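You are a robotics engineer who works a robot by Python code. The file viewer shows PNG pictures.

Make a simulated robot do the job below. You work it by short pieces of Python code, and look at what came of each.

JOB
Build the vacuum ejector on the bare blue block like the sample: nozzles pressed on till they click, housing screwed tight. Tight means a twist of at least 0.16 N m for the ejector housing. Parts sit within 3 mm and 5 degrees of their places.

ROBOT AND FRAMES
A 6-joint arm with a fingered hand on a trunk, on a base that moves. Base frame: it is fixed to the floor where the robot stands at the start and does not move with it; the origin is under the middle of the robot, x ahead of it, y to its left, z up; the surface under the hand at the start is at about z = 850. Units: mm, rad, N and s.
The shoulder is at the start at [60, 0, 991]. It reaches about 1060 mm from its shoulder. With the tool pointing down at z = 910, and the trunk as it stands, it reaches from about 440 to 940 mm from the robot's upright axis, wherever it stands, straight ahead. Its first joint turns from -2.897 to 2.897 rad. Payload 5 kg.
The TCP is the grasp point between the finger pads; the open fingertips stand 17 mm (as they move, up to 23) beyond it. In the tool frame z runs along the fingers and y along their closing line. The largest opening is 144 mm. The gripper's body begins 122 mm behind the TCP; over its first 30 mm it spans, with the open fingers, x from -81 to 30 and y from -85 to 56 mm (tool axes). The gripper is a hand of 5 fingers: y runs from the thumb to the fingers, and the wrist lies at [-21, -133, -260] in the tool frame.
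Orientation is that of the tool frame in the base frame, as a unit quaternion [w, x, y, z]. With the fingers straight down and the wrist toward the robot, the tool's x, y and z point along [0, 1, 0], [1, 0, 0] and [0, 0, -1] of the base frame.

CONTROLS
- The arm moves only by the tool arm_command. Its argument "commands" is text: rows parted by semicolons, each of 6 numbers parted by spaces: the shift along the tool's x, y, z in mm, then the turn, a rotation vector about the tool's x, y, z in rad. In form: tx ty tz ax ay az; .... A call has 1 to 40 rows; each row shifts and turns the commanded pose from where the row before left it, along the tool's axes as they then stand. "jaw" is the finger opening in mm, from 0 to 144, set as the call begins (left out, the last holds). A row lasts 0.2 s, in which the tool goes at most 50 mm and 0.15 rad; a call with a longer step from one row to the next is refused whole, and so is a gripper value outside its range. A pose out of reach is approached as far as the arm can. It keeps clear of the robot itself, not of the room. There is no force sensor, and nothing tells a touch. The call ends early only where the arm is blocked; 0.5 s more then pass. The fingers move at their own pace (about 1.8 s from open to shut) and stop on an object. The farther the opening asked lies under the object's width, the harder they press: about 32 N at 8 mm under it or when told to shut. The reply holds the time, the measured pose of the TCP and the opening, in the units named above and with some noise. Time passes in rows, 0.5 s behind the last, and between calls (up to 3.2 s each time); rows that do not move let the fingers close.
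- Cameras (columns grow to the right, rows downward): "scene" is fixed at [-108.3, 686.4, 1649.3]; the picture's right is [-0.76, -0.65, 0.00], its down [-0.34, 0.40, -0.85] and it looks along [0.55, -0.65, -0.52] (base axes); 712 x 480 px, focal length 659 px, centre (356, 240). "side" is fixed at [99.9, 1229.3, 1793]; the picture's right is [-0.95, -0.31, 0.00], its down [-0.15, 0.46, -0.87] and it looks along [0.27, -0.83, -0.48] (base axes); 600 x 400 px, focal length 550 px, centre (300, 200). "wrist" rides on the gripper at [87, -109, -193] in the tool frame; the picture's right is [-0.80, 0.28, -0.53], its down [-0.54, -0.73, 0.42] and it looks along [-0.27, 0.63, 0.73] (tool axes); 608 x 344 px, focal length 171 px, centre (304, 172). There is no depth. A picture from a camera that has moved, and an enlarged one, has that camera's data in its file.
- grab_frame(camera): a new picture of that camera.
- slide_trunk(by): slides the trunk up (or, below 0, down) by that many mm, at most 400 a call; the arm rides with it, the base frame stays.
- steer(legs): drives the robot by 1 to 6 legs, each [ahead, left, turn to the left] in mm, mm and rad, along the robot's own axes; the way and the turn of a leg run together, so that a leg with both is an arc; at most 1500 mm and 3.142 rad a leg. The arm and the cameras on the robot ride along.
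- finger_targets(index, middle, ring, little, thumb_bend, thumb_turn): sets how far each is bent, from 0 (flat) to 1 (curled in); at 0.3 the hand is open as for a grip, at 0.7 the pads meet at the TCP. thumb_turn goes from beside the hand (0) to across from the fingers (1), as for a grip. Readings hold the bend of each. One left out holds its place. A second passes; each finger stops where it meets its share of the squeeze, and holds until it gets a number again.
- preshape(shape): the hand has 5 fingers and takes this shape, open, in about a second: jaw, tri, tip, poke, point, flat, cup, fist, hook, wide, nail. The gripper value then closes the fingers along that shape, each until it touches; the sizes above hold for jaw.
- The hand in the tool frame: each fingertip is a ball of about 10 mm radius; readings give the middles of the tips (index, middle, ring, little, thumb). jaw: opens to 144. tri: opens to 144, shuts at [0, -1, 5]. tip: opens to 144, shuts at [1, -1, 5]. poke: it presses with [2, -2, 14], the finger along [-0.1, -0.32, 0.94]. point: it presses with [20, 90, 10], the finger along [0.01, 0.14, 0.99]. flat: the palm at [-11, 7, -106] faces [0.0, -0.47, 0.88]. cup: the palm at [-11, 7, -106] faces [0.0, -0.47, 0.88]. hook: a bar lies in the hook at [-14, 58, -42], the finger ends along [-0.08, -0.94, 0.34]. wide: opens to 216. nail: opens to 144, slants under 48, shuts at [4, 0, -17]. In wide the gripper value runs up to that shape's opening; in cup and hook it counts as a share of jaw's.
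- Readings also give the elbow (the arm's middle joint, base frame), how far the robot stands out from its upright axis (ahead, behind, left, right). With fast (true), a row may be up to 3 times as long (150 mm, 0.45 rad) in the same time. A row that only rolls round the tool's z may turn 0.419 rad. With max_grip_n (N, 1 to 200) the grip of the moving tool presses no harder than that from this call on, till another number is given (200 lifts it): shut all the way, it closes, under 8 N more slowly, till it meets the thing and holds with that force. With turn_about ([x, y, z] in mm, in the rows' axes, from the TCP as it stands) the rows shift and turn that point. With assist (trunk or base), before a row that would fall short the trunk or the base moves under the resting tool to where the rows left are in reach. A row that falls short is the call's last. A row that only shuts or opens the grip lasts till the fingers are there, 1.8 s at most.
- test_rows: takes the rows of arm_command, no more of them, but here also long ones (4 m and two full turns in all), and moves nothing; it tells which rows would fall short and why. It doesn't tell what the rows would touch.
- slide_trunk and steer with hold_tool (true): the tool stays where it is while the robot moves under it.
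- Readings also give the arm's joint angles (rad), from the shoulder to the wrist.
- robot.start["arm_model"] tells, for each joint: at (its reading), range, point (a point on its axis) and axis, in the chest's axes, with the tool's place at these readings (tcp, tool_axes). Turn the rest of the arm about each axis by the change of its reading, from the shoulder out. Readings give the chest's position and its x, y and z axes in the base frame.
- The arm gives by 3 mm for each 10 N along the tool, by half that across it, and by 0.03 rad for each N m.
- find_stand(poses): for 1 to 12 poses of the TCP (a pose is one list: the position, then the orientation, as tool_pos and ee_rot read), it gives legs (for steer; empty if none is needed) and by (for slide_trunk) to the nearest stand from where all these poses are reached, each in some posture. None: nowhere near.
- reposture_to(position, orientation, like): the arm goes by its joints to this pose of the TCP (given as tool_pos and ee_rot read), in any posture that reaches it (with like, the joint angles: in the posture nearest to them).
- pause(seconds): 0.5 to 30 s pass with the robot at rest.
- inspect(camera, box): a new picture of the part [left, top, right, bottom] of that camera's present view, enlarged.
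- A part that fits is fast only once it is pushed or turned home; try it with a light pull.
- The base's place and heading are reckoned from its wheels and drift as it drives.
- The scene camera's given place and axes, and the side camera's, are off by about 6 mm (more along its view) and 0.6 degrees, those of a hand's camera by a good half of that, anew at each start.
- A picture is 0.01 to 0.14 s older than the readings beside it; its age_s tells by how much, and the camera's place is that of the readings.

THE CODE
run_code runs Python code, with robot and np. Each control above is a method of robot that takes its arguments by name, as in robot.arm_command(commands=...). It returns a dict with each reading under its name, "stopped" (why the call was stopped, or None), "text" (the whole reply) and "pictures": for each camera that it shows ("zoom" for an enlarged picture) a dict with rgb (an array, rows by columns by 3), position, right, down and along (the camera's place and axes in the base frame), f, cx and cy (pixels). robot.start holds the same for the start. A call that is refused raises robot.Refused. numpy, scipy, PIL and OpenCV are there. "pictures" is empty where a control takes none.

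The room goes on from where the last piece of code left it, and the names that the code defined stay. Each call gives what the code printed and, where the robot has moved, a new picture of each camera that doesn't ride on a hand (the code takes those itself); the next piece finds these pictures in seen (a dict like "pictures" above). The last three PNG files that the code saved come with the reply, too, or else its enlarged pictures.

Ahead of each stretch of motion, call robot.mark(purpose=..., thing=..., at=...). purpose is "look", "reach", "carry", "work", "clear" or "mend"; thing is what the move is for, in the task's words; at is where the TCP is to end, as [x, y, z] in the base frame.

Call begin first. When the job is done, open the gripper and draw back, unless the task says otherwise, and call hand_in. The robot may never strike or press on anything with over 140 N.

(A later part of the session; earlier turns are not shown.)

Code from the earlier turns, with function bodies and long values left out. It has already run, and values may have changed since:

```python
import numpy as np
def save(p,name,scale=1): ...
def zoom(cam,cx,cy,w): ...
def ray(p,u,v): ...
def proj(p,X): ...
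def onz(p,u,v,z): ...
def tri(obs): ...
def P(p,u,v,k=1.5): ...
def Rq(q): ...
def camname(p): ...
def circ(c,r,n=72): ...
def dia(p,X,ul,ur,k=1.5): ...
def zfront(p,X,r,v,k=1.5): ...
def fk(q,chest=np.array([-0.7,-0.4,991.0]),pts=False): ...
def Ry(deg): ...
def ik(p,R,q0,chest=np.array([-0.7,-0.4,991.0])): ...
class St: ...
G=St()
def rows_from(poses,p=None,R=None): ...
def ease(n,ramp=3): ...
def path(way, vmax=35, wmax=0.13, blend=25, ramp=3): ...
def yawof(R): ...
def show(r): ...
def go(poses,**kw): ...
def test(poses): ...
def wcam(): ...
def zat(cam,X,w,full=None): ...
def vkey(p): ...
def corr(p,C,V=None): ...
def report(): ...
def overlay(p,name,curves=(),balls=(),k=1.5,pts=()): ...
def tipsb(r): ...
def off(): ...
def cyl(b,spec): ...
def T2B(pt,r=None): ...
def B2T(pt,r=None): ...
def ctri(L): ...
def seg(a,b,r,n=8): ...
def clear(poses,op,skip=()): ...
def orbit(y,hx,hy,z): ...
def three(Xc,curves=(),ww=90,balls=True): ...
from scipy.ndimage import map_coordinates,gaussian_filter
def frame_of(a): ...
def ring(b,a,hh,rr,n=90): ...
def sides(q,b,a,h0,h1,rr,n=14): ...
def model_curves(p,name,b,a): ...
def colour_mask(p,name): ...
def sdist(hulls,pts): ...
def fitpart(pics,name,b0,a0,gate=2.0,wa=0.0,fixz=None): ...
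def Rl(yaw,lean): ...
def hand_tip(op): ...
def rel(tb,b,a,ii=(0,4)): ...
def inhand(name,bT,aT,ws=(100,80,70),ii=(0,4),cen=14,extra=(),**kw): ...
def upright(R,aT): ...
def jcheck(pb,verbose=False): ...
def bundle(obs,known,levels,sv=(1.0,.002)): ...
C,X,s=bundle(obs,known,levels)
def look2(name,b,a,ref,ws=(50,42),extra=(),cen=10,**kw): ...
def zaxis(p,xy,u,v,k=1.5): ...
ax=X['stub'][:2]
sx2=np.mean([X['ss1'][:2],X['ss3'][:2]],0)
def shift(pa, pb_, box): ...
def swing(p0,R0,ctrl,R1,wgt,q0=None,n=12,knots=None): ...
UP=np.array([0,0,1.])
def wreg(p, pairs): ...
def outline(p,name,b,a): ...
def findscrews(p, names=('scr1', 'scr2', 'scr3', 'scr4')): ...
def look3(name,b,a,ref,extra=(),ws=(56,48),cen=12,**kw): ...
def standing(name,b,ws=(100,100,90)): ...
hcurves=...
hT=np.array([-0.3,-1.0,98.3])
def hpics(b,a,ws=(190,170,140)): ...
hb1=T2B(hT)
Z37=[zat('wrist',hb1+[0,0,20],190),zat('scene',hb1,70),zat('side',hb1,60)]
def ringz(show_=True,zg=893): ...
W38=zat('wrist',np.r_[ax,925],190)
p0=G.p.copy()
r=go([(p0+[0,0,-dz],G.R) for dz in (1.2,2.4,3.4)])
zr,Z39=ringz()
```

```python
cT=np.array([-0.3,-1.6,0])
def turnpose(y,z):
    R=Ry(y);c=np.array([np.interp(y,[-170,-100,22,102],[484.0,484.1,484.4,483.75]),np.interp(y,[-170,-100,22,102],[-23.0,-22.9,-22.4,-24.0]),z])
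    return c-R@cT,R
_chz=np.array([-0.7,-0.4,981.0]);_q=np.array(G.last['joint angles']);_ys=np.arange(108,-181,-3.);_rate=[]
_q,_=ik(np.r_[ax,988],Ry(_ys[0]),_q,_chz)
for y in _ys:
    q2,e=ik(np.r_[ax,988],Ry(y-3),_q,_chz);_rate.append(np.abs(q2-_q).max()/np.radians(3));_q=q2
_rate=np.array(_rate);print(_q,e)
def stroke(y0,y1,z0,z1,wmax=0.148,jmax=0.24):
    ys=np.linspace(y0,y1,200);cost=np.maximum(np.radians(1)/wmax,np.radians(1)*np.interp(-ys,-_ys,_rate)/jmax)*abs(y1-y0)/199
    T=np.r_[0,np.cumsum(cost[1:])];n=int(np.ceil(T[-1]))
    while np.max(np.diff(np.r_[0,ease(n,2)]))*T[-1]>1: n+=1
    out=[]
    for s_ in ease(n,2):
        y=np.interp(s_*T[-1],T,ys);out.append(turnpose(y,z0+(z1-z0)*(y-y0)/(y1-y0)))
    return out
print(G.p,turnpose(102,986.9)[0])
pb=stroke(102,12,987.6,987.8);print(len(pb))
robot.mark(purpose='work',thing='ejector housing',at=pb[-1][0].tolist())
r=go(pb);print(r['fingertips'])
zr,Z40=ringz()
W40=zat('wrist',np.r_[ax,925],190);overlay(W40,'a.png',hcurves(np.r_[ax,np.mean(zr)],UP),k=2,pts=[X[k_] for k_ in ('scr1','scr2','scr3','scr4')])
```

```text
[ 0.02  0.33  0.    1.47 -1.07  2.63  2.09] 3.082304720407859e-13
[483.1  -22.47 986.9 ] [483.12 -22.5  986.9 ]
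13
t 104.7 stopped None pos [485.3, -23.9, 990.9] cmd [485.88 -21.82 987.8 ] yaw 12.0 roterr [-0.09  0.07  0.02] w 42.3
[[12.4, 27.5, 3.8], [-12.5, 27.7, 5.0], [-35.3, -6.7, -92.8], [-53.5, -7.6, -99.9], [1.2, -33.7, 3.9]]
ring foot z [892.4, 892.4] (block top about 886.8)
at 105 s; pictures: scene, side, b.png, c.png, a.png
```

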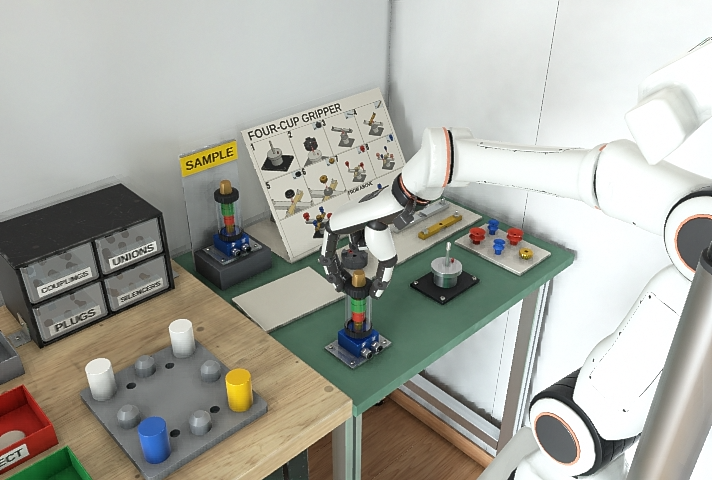

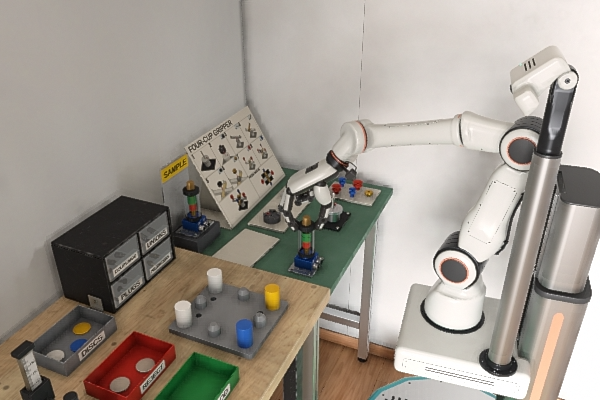

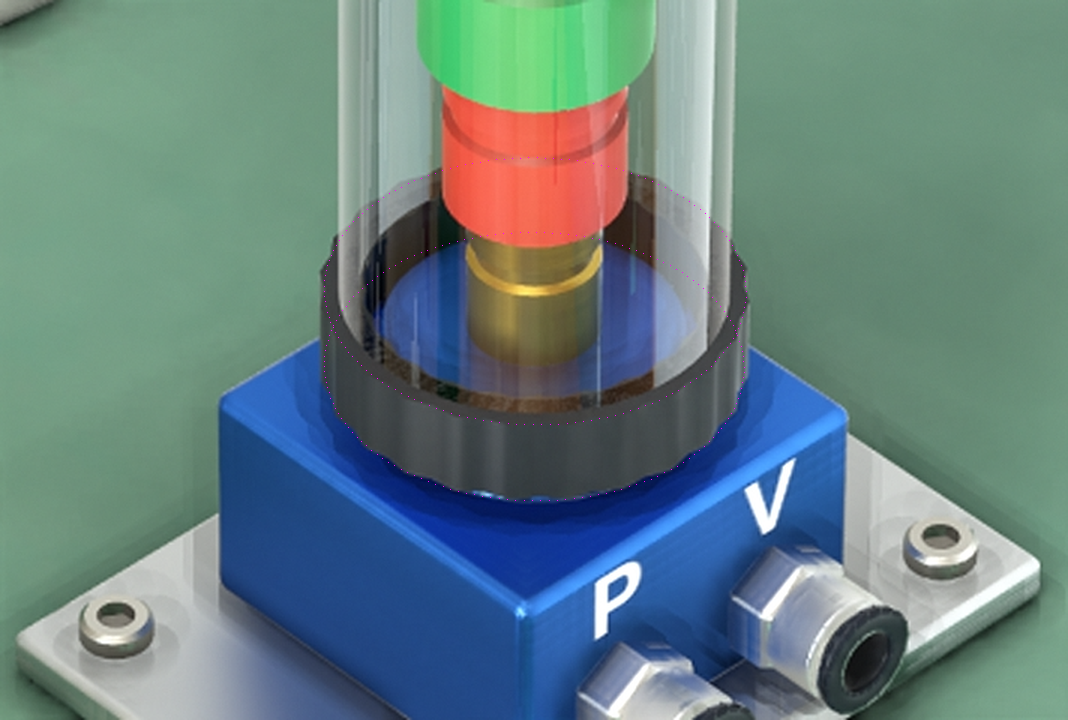

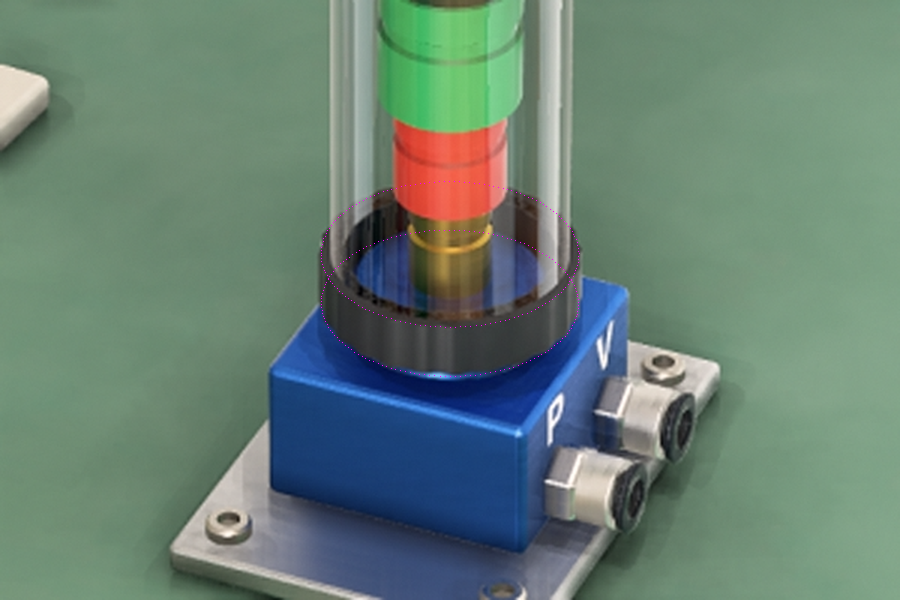

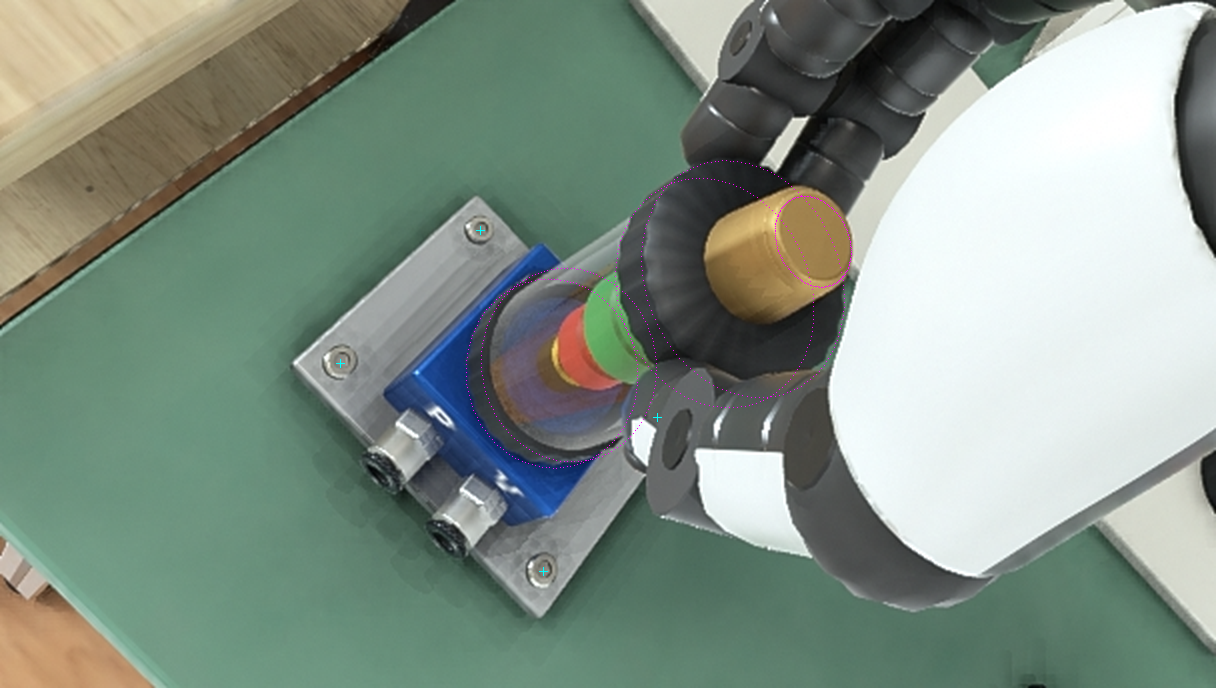

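```python
pb=stroke(12,-170,988.2,987.6);print(len(pb));test(pb)
robot.mark(purpose='work',thing='ejector housing',at=pb[-1][0].tolist())
r=go(pb);print(r['fingertips'],r['joint angles'])
zr,Z41=ringz()
W41=zat('wrist',np.r_[ax,925],190);overlay(W41,'a.png',hcurves(np.r_[ax,np.mean(zr)],UP),k=2,pts=[X[k_] for k_ in ('scr1','scr2','scr3','scr4')])
```

```text
25
every row is in reach
fingertips at the last pose, as now bent (base frame): [[457.0, -43.0, 983.0], [452.0, -18.0, 983.0], [483.0, 10.0, 1081.0], [480.0, 27.0, 1088.0], [516.0, -21.0, 984.0]]
t 110.0 stopped None pos [482.3, -26.4, 990.7] cmd [482.48 -23.57 987.6 ] yaw -170.0 roterr [-0.07 -0.09 -0.02] w 39.9
[[11.7, 26.8, 6.3], [-14.3, 29.3, 4.9], [-35.3, -6.7, -92.8], [-53.5, -7.6, -99.9], [-0.9, -33.8, 3.9]] [-0.033, 0.298, 0.0, 1.506, -1.161, 2.604, 1.923]
ring foot z [891.55, 891.55] (block top about 886.8)
at 110 s; pictures: scene, side, b.png, c.png, a.png
```

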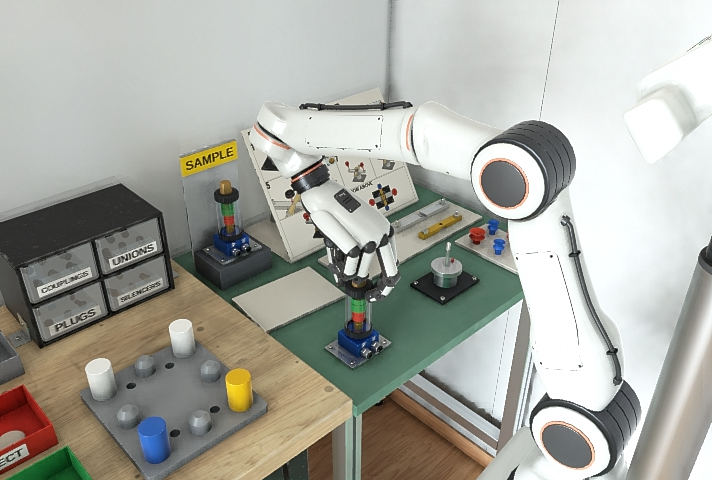

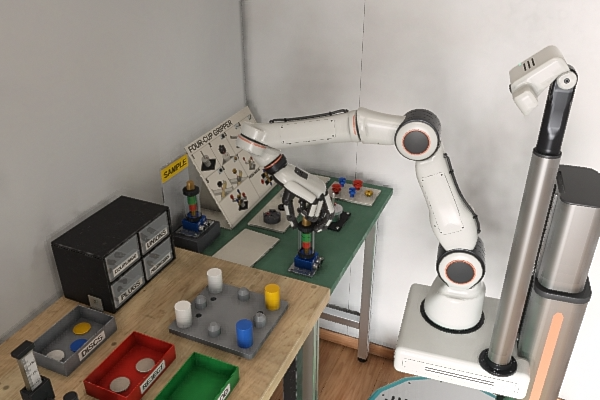

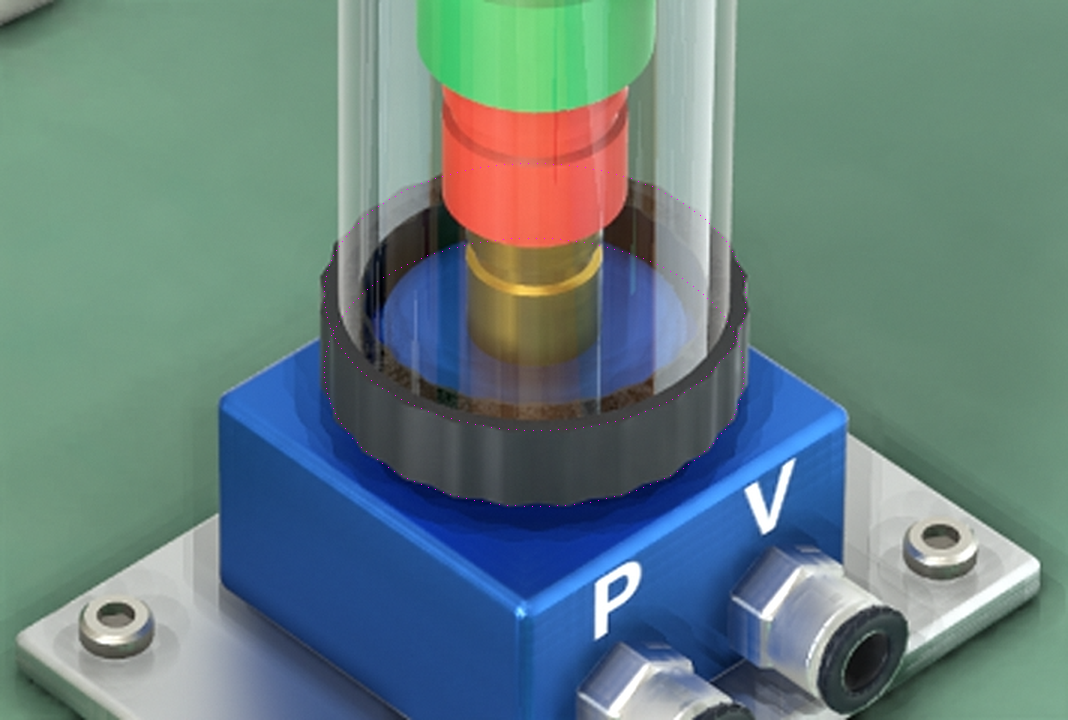

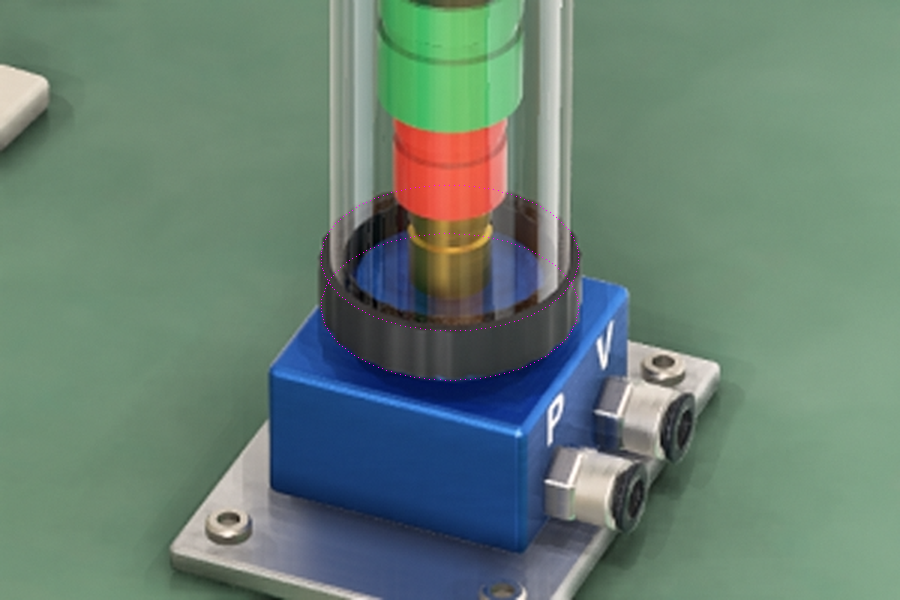

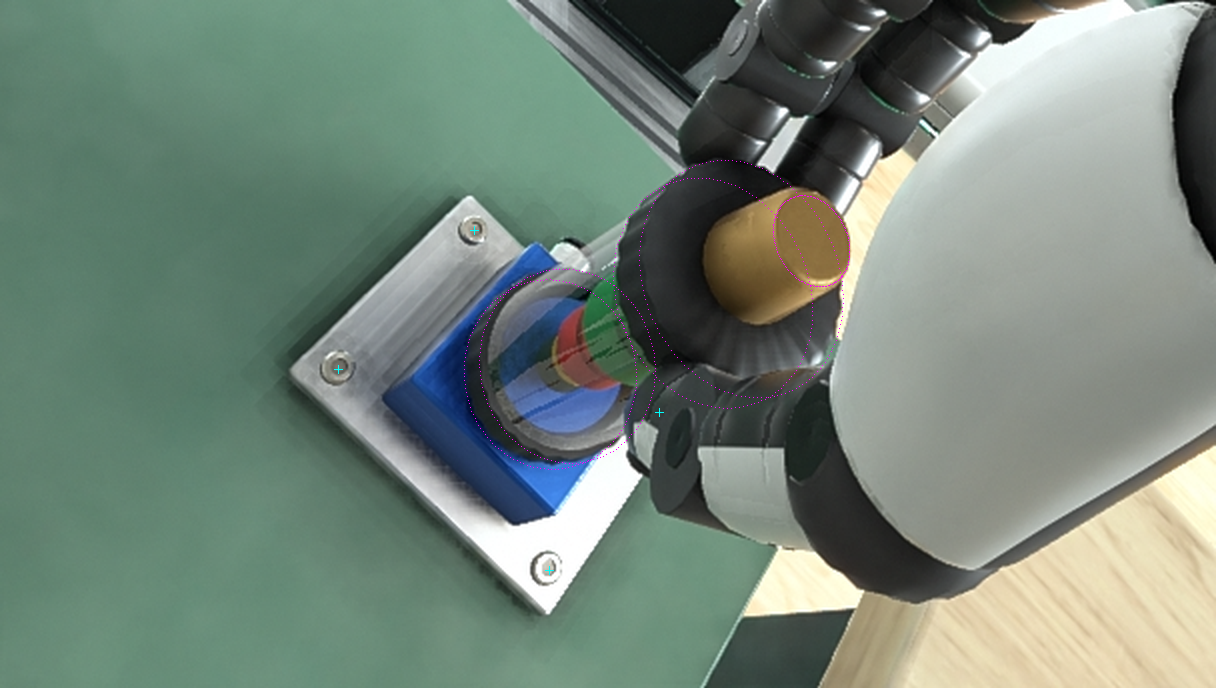

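```python
def rewind(y0,y1,zring):
    z=zring+93.3+4.4
    pb=stroke(y0,y1,z,z,wmax=0.22,jmax=0.32)
    return [(turnpose(y0,z)[0],Ry(y0))]*2+pb
pb=rewind(-170,104,np.mean(zr));print(len(pb));test(pb)
robot.mark(purpose='reach',thing='ejector housing',at=pb[-1][0].tolist())
try: r=go(pb,jaw=66)
except robot.Refused as ex: print('refused',ex)
print(G.last['fingertips'])
zr,Z42=ringz();tb=tipsb(G.last)
W42=zat('wrist',np.r_[ax,925],190);overlay(W42,'a.png',hcurves(np.r_[ax,np.mean(zr)],UP),[(tb[i],10) for i in (0,1,4)],k=2,pts=[X[k_] for k_ in ('scr1','scr2','scr3','scr4')])
print(B2T(np.r_[ax,np.mean(zr)+93.3]))
```

```text
28
every row is in reach
fingertips at the last pose, as now bent (base frame): [[465.0, -2.0, 984.0], [488.0, 6.0, 985.0], [519.0, -23.0, 1083.0], [536.0, -19.0, 1090.0], [492.0, -58.0, 986.0]]
t 116.1 stopped None pos [482.1, -24.5, 989.5] cmd [483.07 -22.52 989.25] yaw 104.1 roterr [ 0.03 -0.23  0.14] w 65.2
[[13.6, 43.2, 6.4], [-13.5, 42.8, 4.4], [-34.7, -9.5, -77.3], [-52.3, -10.7, -88.3], [-1.8, -44.0, 4.0]]
ring foot z [891.55, 891.55] (block top about 886.8)
[-1.92 -0.32  4.66]
at 116 s; pictures: scene, side, b.png, c.png, a.png
```

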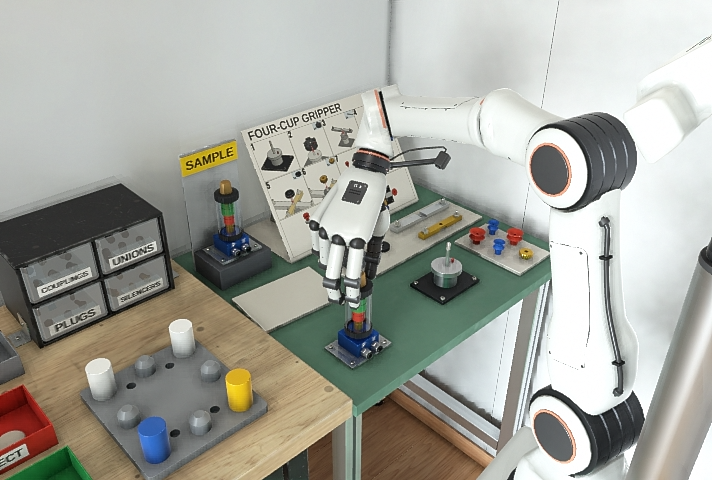

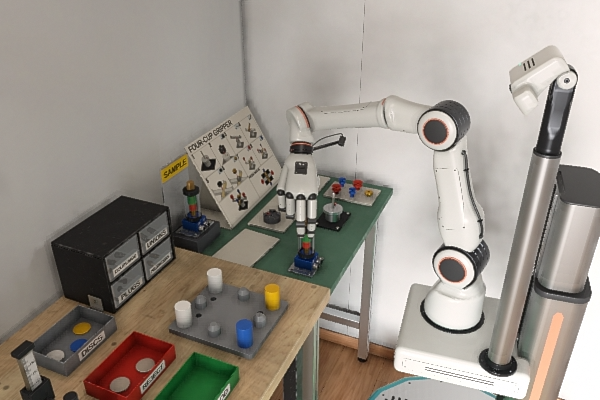

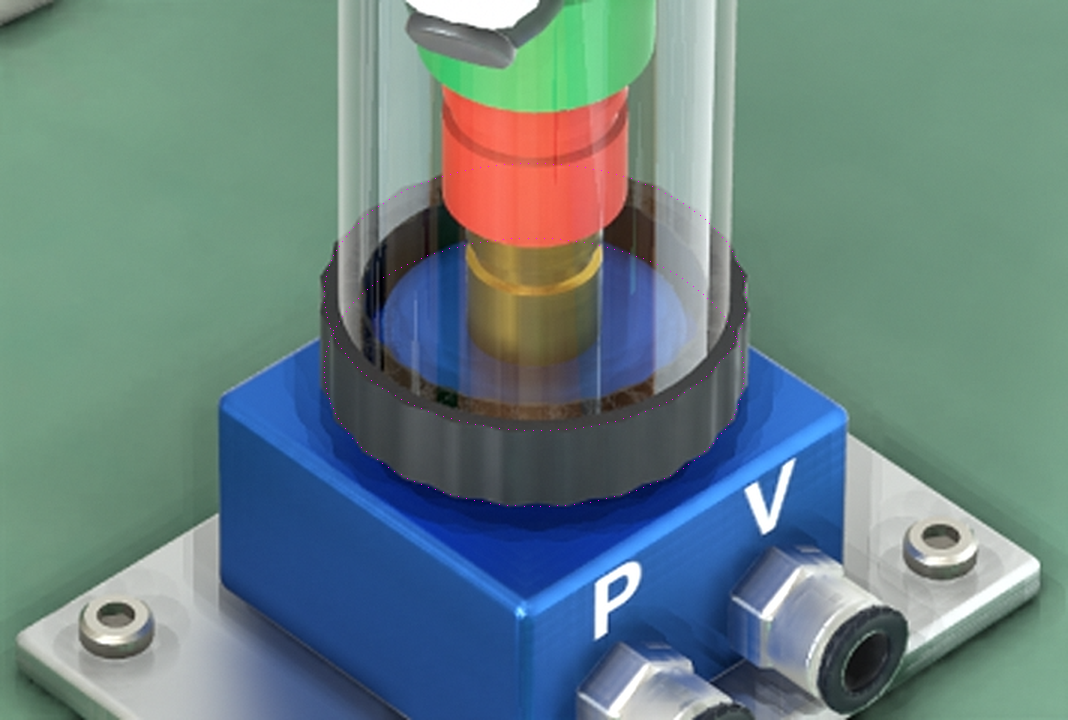

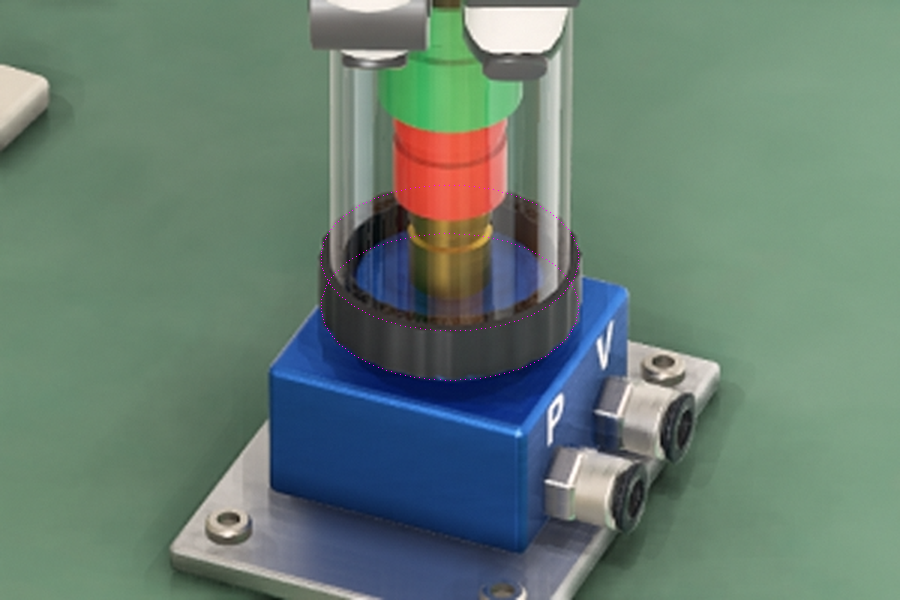

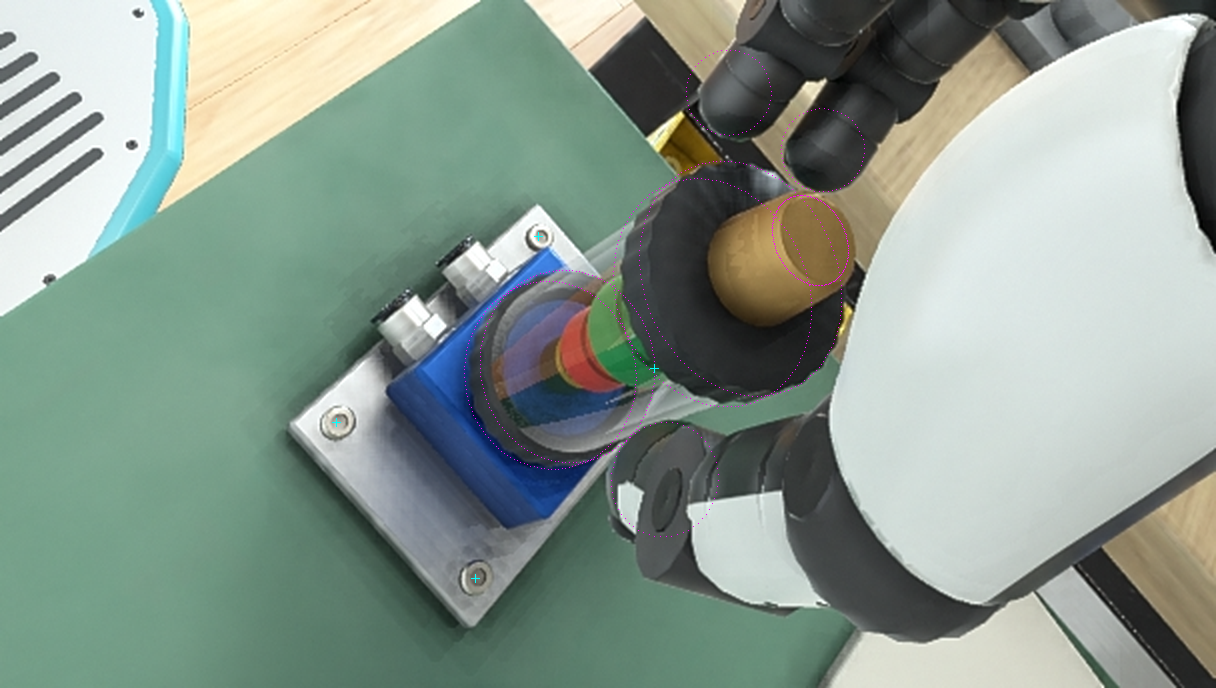

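```python
def turnpose(y,z):
    R=Ry(y);c=np.array([np.interp(y,[-170,-100,22,102],[484.0,484.1,484.4,484.5]),np.interp(y,[-170,-100,22,102],[-22.4,-22.7,-22.4,-23.4]),z])
    return c-R@cT,R
def screw(y0,y1,zring,pitch=1.75,grip=11,wmax=0.18):
    z0=zring+93.3+3.8;pb=stroke(y0,y1,z0,z0-pitch*(y0-y1)/360,wmax=wmax,jmax=0.26)
    robot.mark(purpose='work',thing='ejector housing',at=pb[-1][0].tolist())
    return go([(G.p.copy(),G.R)]+pb,jaw=0,max_grip_n=grip)
r=screw(104,-172,np.mean(zr));print(r['fingertips'])
zr,Z43=ringz()
```

```text
t 123.7 stopped None pos [484.7, -25.3, 988.8] cmd [482.46 -22.92 987.31] yaw -172.1 roterr [-0.03  0.48 -0.13] w 38.9
[[12.4, 28.4, 5.7], [-12.6, 28.6, 4.4], [-35.1, -6.7, -93.3], [-52.5, -8.1, -100.0], [-0.2, -32.5, 4.2]]
ring foot z [890.0, 890.1] (block top about 886.8)
at 124 s; pictures: scene, side, b.png, c.png
```

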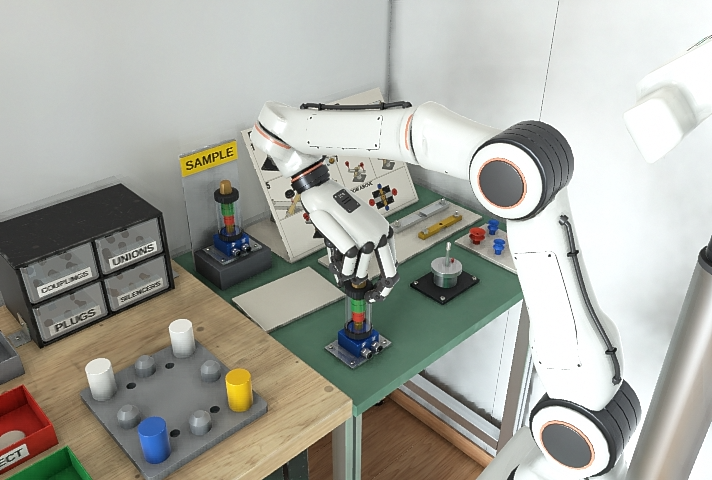

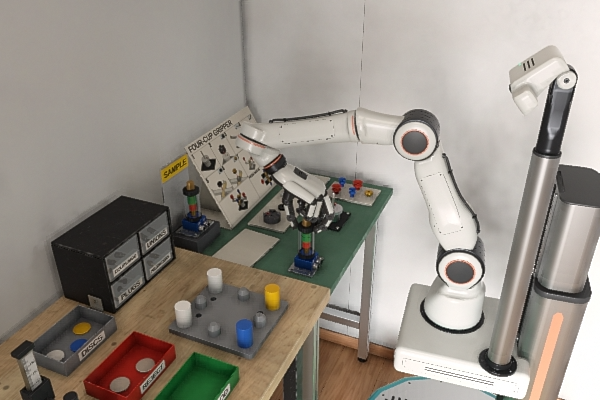

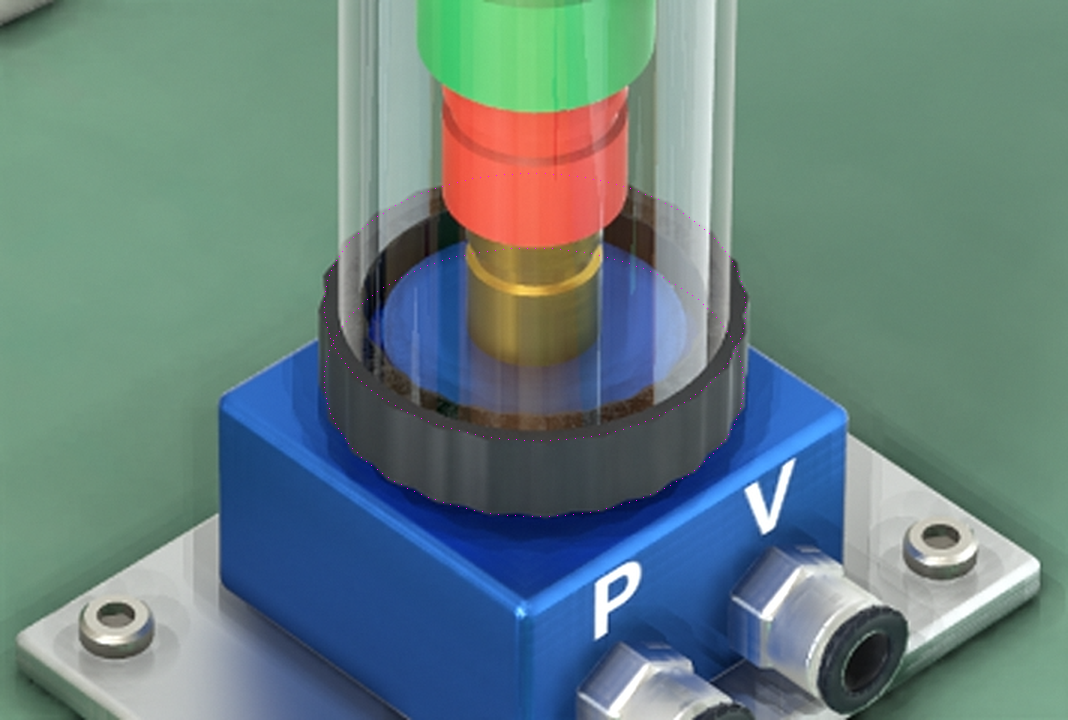

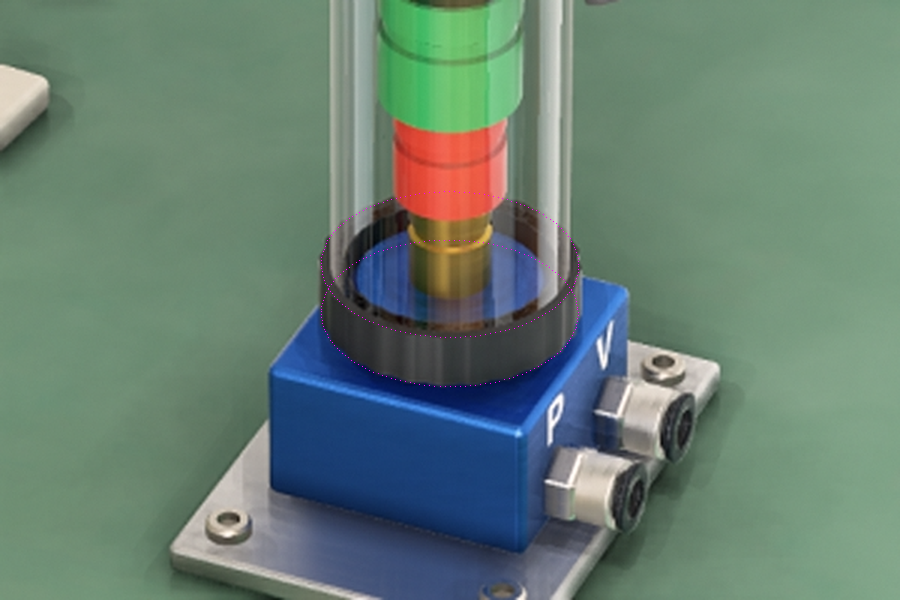

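```python
def ringz_sample():
    out=[];c=sx2
    for z in [zat('scene',np.r_[c,942],70),zat('side',np.r_[c,942],60)]:
        q=corr(z,C);I=np.asarray(z['rgb']).astype(float);blue=gaussian_filter((I[...,2]-I[...,0])/(I.sum(2)+30),0.7)
        v=q['position'][:2]-c;a0=np.arctan2(v[1],v[0]);zs=np.arange(933,950,0.05);zz=[]
        for da in np.radians(np.linspace(-35,35,29)):
            pts=np.c_[np.full(len(zs),c[0]+24.6*np.cos(a0+da)),np.full(len(zs),c[1]+24.6*np.sin(a0+da)),zs];uv=proj(q,pts)-.5
            g=map_coordinates(blue,[uv[:,1],uv[:,0]],order=1);th=0.5*g[:40].max()+0.01;j=int(np.argmax(g[:40]))
            while j+1<len(g) and g[j+1]>th: j+=1
            zz.append(zs[j])
        out.append(round(float(np.median(zz)),2))
    return out
zs_=ringz_sample();dz_=np.mean([X[n][2] for n in('ss1','ss2','ss3')])-np.mean([X[n][2] for n in('scr1','scr2','scr3')]);print(zs_,np.array(zs_)-dz_)
pb=rewind(-172,104,np.mean(zr))
robot.mark(purpose='reach',thing='ejector housing',at=pb[-1][0].tolist())
r=go(pb,jaw=66);print(B2T(np.r_[ax,np.mean(zr)+93.3]))
z2,_=ringz(False)
if r['stopped'] is None and abs(np.mean(z2)-np.mean(zr))<.3:
    r=screw(104,-172,np.mean(zr),pitch=2);print(r['fingertips'])
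    zr,Z44=ringz()
```

```text
[937.1, 937.25] [887.67 887.82]
t 130.8 stopped None pos [484.6, -24.4, 988.5] cmd [483.82 -21.92 987.75] yaw 104.3 roterr [ 0.26 -0.2   0.25] w 66.1
[0.54 0.17 5.15]
ring foot z [890.05, 890.1] (block top about 886.8)
t 138.7 stopped None pos [483.5, -24.3, 987.4] cmd [482.46 -22.92 985.62] yaw -171.8 roterr [-0.25  0.06  0.19] w 41.1
[[11.5, 28.9, 6.1], [-11.9, 28.2, 4.9], [-35.6, -6.0, -92.8], [-53.1, -7.9, -99.7], [1.3, -33.1, 3.6]]
ring foot z [888.5, 888.65] (block top about 886.8)
at 139 s; pictures: scene, side, b.png, c.png
```

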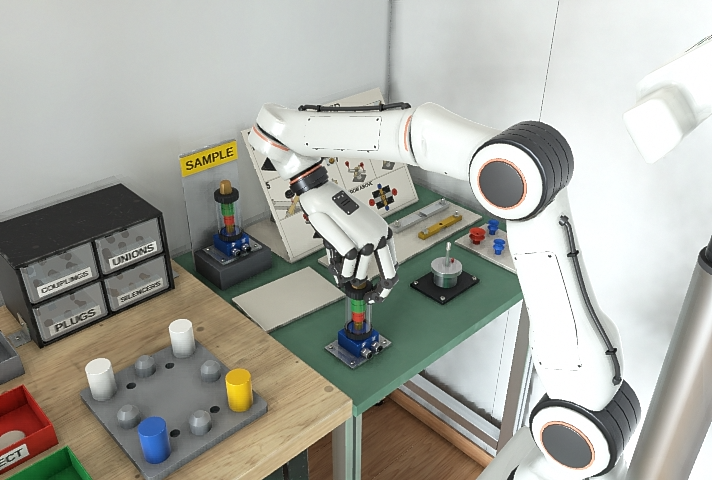

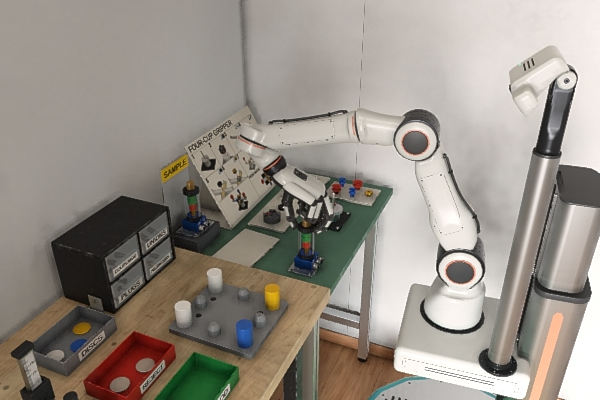

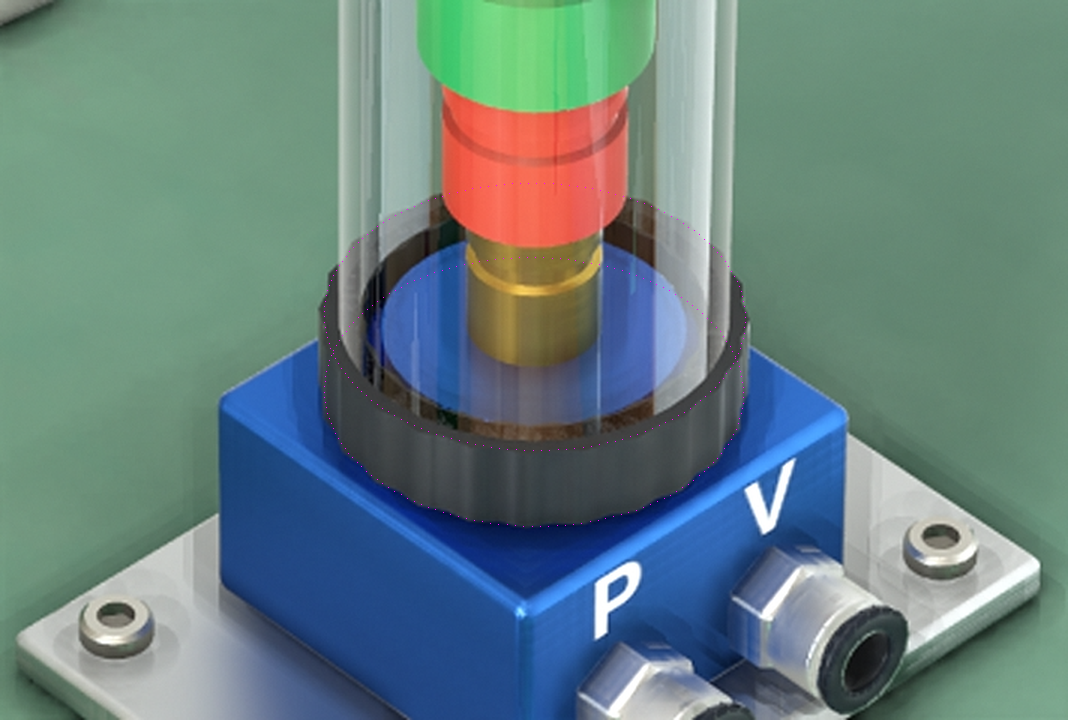

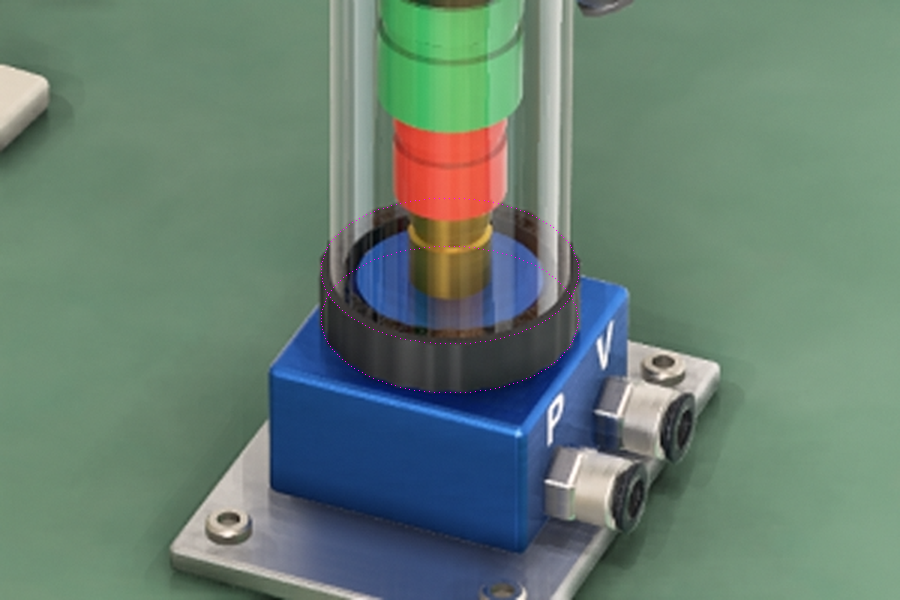

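```python
def knurl(Z,zf,N=None):
    z=Z[0];q=corr(z,C);I=np.asarray(z['rgb']).astype(float).mean(2);v=q['position'][:2]-ax;a0=np.arctan2(v[1],v[0])
    an=a0+np.radians(np.linspace(-54,54,325));g=0
    for hh in np.linspace(2.5,8.5,13):
        uv=proj(q,np.c_[ax[0]+24.7*np.cos(an),ax[1]+24.7*np.sin(an),np.full(len(an),zf+hh)])-.5
        g=g+map_coordinates(I,[uv[:,1],uv[:,0]],order=1)
    g=g-gaussian_filter(g,25);w=np.hanning(len(g))
    if N is None: return [(n,round(abs((g*w*np.exp(-1j*n*an)).sum()))) for n in range(16,31,2)]
    return np.degrees(-np.angle((g*w*np.exp(-1j*N*an)).sum())/N)%(360/N)
print(knurl(Z44,888.55))
for N in (20,22,24):
    ph=[knurl(Z,zf,N) for Z,zf in ((Z39,892.87),(Z40,892.4),(Z41,891.55),(Z42,891.55),(Z43,890.05),(Z44,888.55))]
    per=360/N;print(N,np.round(ph,1),np.round((np.diff(ph)+np.array([90,182,0,276,276])+per/2)%per-per/2,1))
```

```text
[(16, 1860), (18, 2105), (20, 2363), (22, 2037), (24, 1685), (26, 2039), (28, 2494), (30, 2197)]
20 [13.9 13.6 13.  12.8  5.4 17.7] [-0.3  1.4 -0.1 -1.4  0.3]
22 [ 7.8  7.3  6.9  7.5  0.1 11.3] [ 7.7  1.6  0.6  6.8 -7.4]
24 [ 1.3  1.   1.1  2.4 10.3  5.5] [-0.3  2.1  1.3 -1.1  1.2]
at 139 s; pictures: none, as the robot has not moved
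```

```python
pb=rewind(-172,104,np.mean(zr))
robot.mark(purpose='reach',thing='ejector housing',at=pb[-1][0].tolist())
r=go(pb,jaw=66);print(B2T(np.r_[ax,np.mean(zr)+93.3]))
z2,Z45=ringz(False);ph0=knurl(Z45,np.mean(z2),20);print('phase',ph0)
if r['stopped'] is None and abs(np.mean(z2)-np.mean(zr))<.3:
    r=screw(104,4,np.mean(zr),pitch=2,wmax=0.148);print(r['fingertips'])
    zr,Z46=ringz();ph=knurl(Z46,np.mean(zr),20);print('phase',ph,'lag behind hand (mod 18)',(ph-ph0+100+9)%18-9)
    W46=zat('wrist',np.r_[ax,965],130);save(W46,'a.png',2)
```

```text
t 145.7 stopped None pos [484.4, -23.8, 985.9] cmd [483.82 -21.92 986.27] yaw 104.4 roterr [ 0.14 -0.21  0.36] w 65.4
[ 0.49 -0.44  4.02]
ring foot z [888.5, 888.65] (block top about 886.8)
phase 0.2434426204182466
t 149.9 stopped None pos [485.7, -24.9, 986.9] cmd [485.93 -22.03 985.12] yaw 3.8 roterr [ 0.24  0.09 -0.19] w 39.1
[[12.6, 28.1, 5.2], [-11.8, 28.0, 4.5], [-36.7, -6.4, -93.1], [-51.9, -8.2, -100.5], [-0.2, -34.7, 4.9]]
ring foot z [888.0, 888.15] (block top about 886.8)
phase 9.532009854068743 lag behind hand (mod 18) 1.2885672336504967
at 150 s; pictures: scene, side, b.png, c.png, a.png
```

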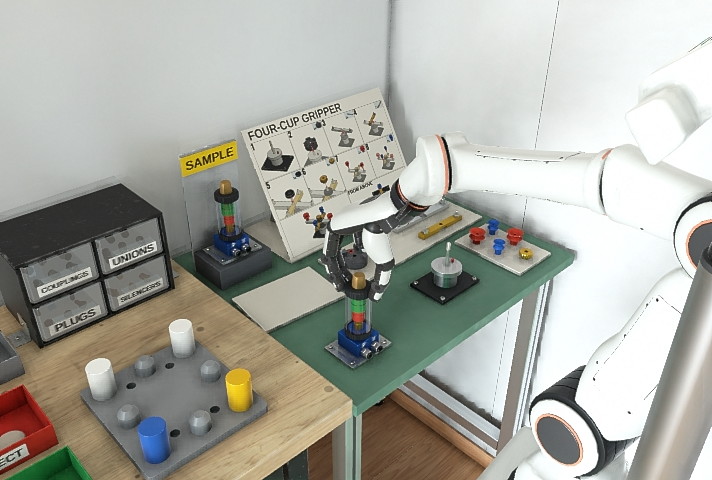

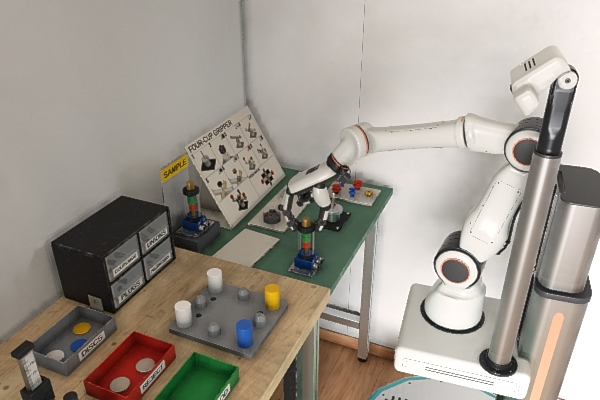

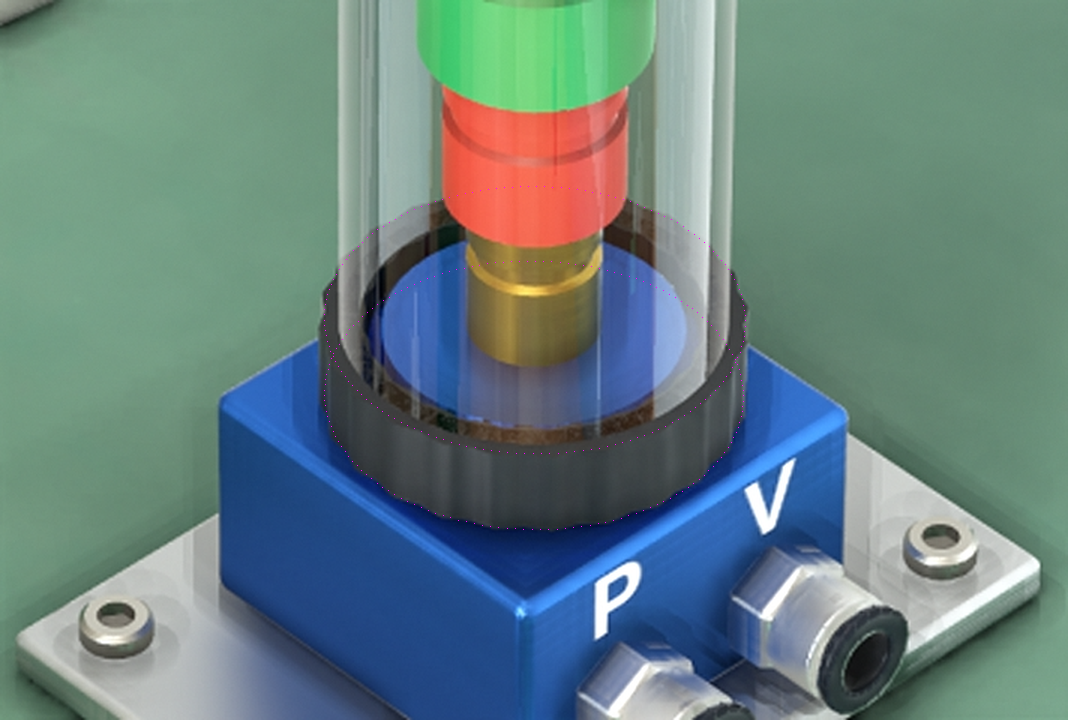

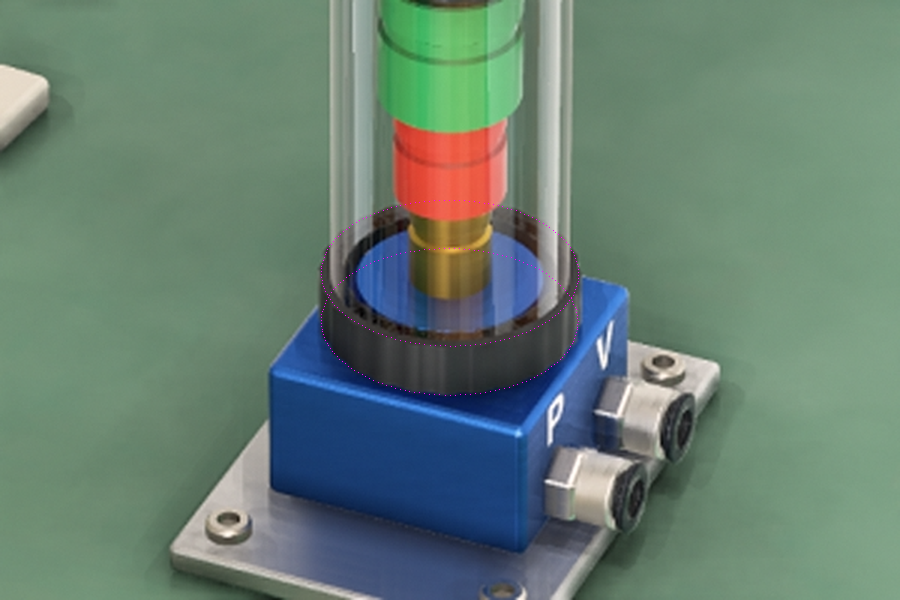

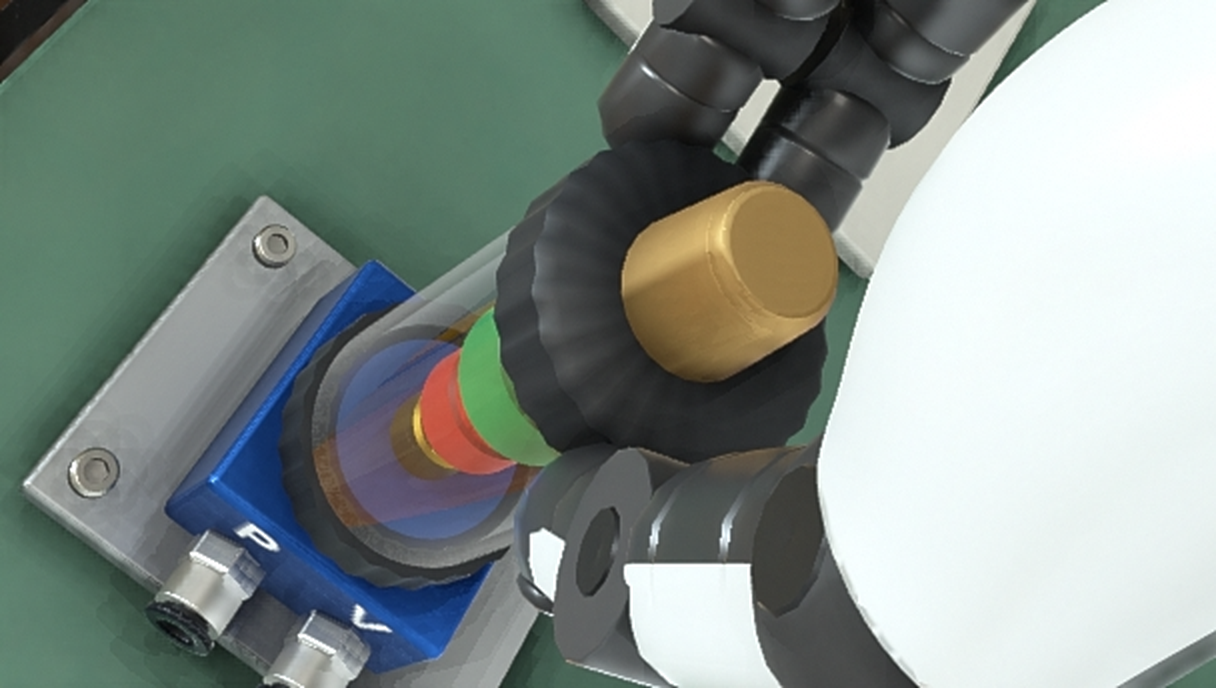

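```python
y=4;lag=0;ph_prev=ph;z_prev=np.mean(zr)
for i in range(5):
    z0=z_prev+93.3+3.9;pb=stroke(y,y-30,z0,z0-0.17,wmax=0.13,jmax=0.24)
    robot.mark(purpose='work',thing='ejector housing',at=pb[-1][0].tolist())
    r=go(pb,max_grip_n=8) if i==0 else go(pb);y-=30
    zr,Z47=ringz();ph=knurl(Z47,np.mean(zr),20);lag=(ph-ph_prev+30+9)%18-9
    print(r['fingertips'],'phase %.1f lag %.1f dz %.2f'%(ph,lag,z_prev-np.mean(zr)))
    dz=z_prev-np.mean(zr);ph_prev=ph;z_prev=np.mean(zr)
    if abs(lag)>2.5 or dz<0.09 or r['stopped']: break
W47=zat('wrist',np.r_[ax,965],130);save(W47,'a.png',2)
```

```text
t 151.5 stopped None pos [485.3, -24.6, 986.0] cmd [485.85 -22.95 985.1 ] yaw -25.8 roterr [0.1  0.06 0.17] w 40.4
ring foot z [887.85, 888.0] (block top about 886.8)
[[12.9, 28.2, 6.6], [-13.5, 28.2, 4.5], [-36.7, -6.4, -93.1], [-51.9, -8.2, -100.5], [-1.0, -34.9, 4.3]] phase 9.0 lag -6.5 dz 0.15
at 152 s; pictures: scene, side, b.png, c.png, a.png
```

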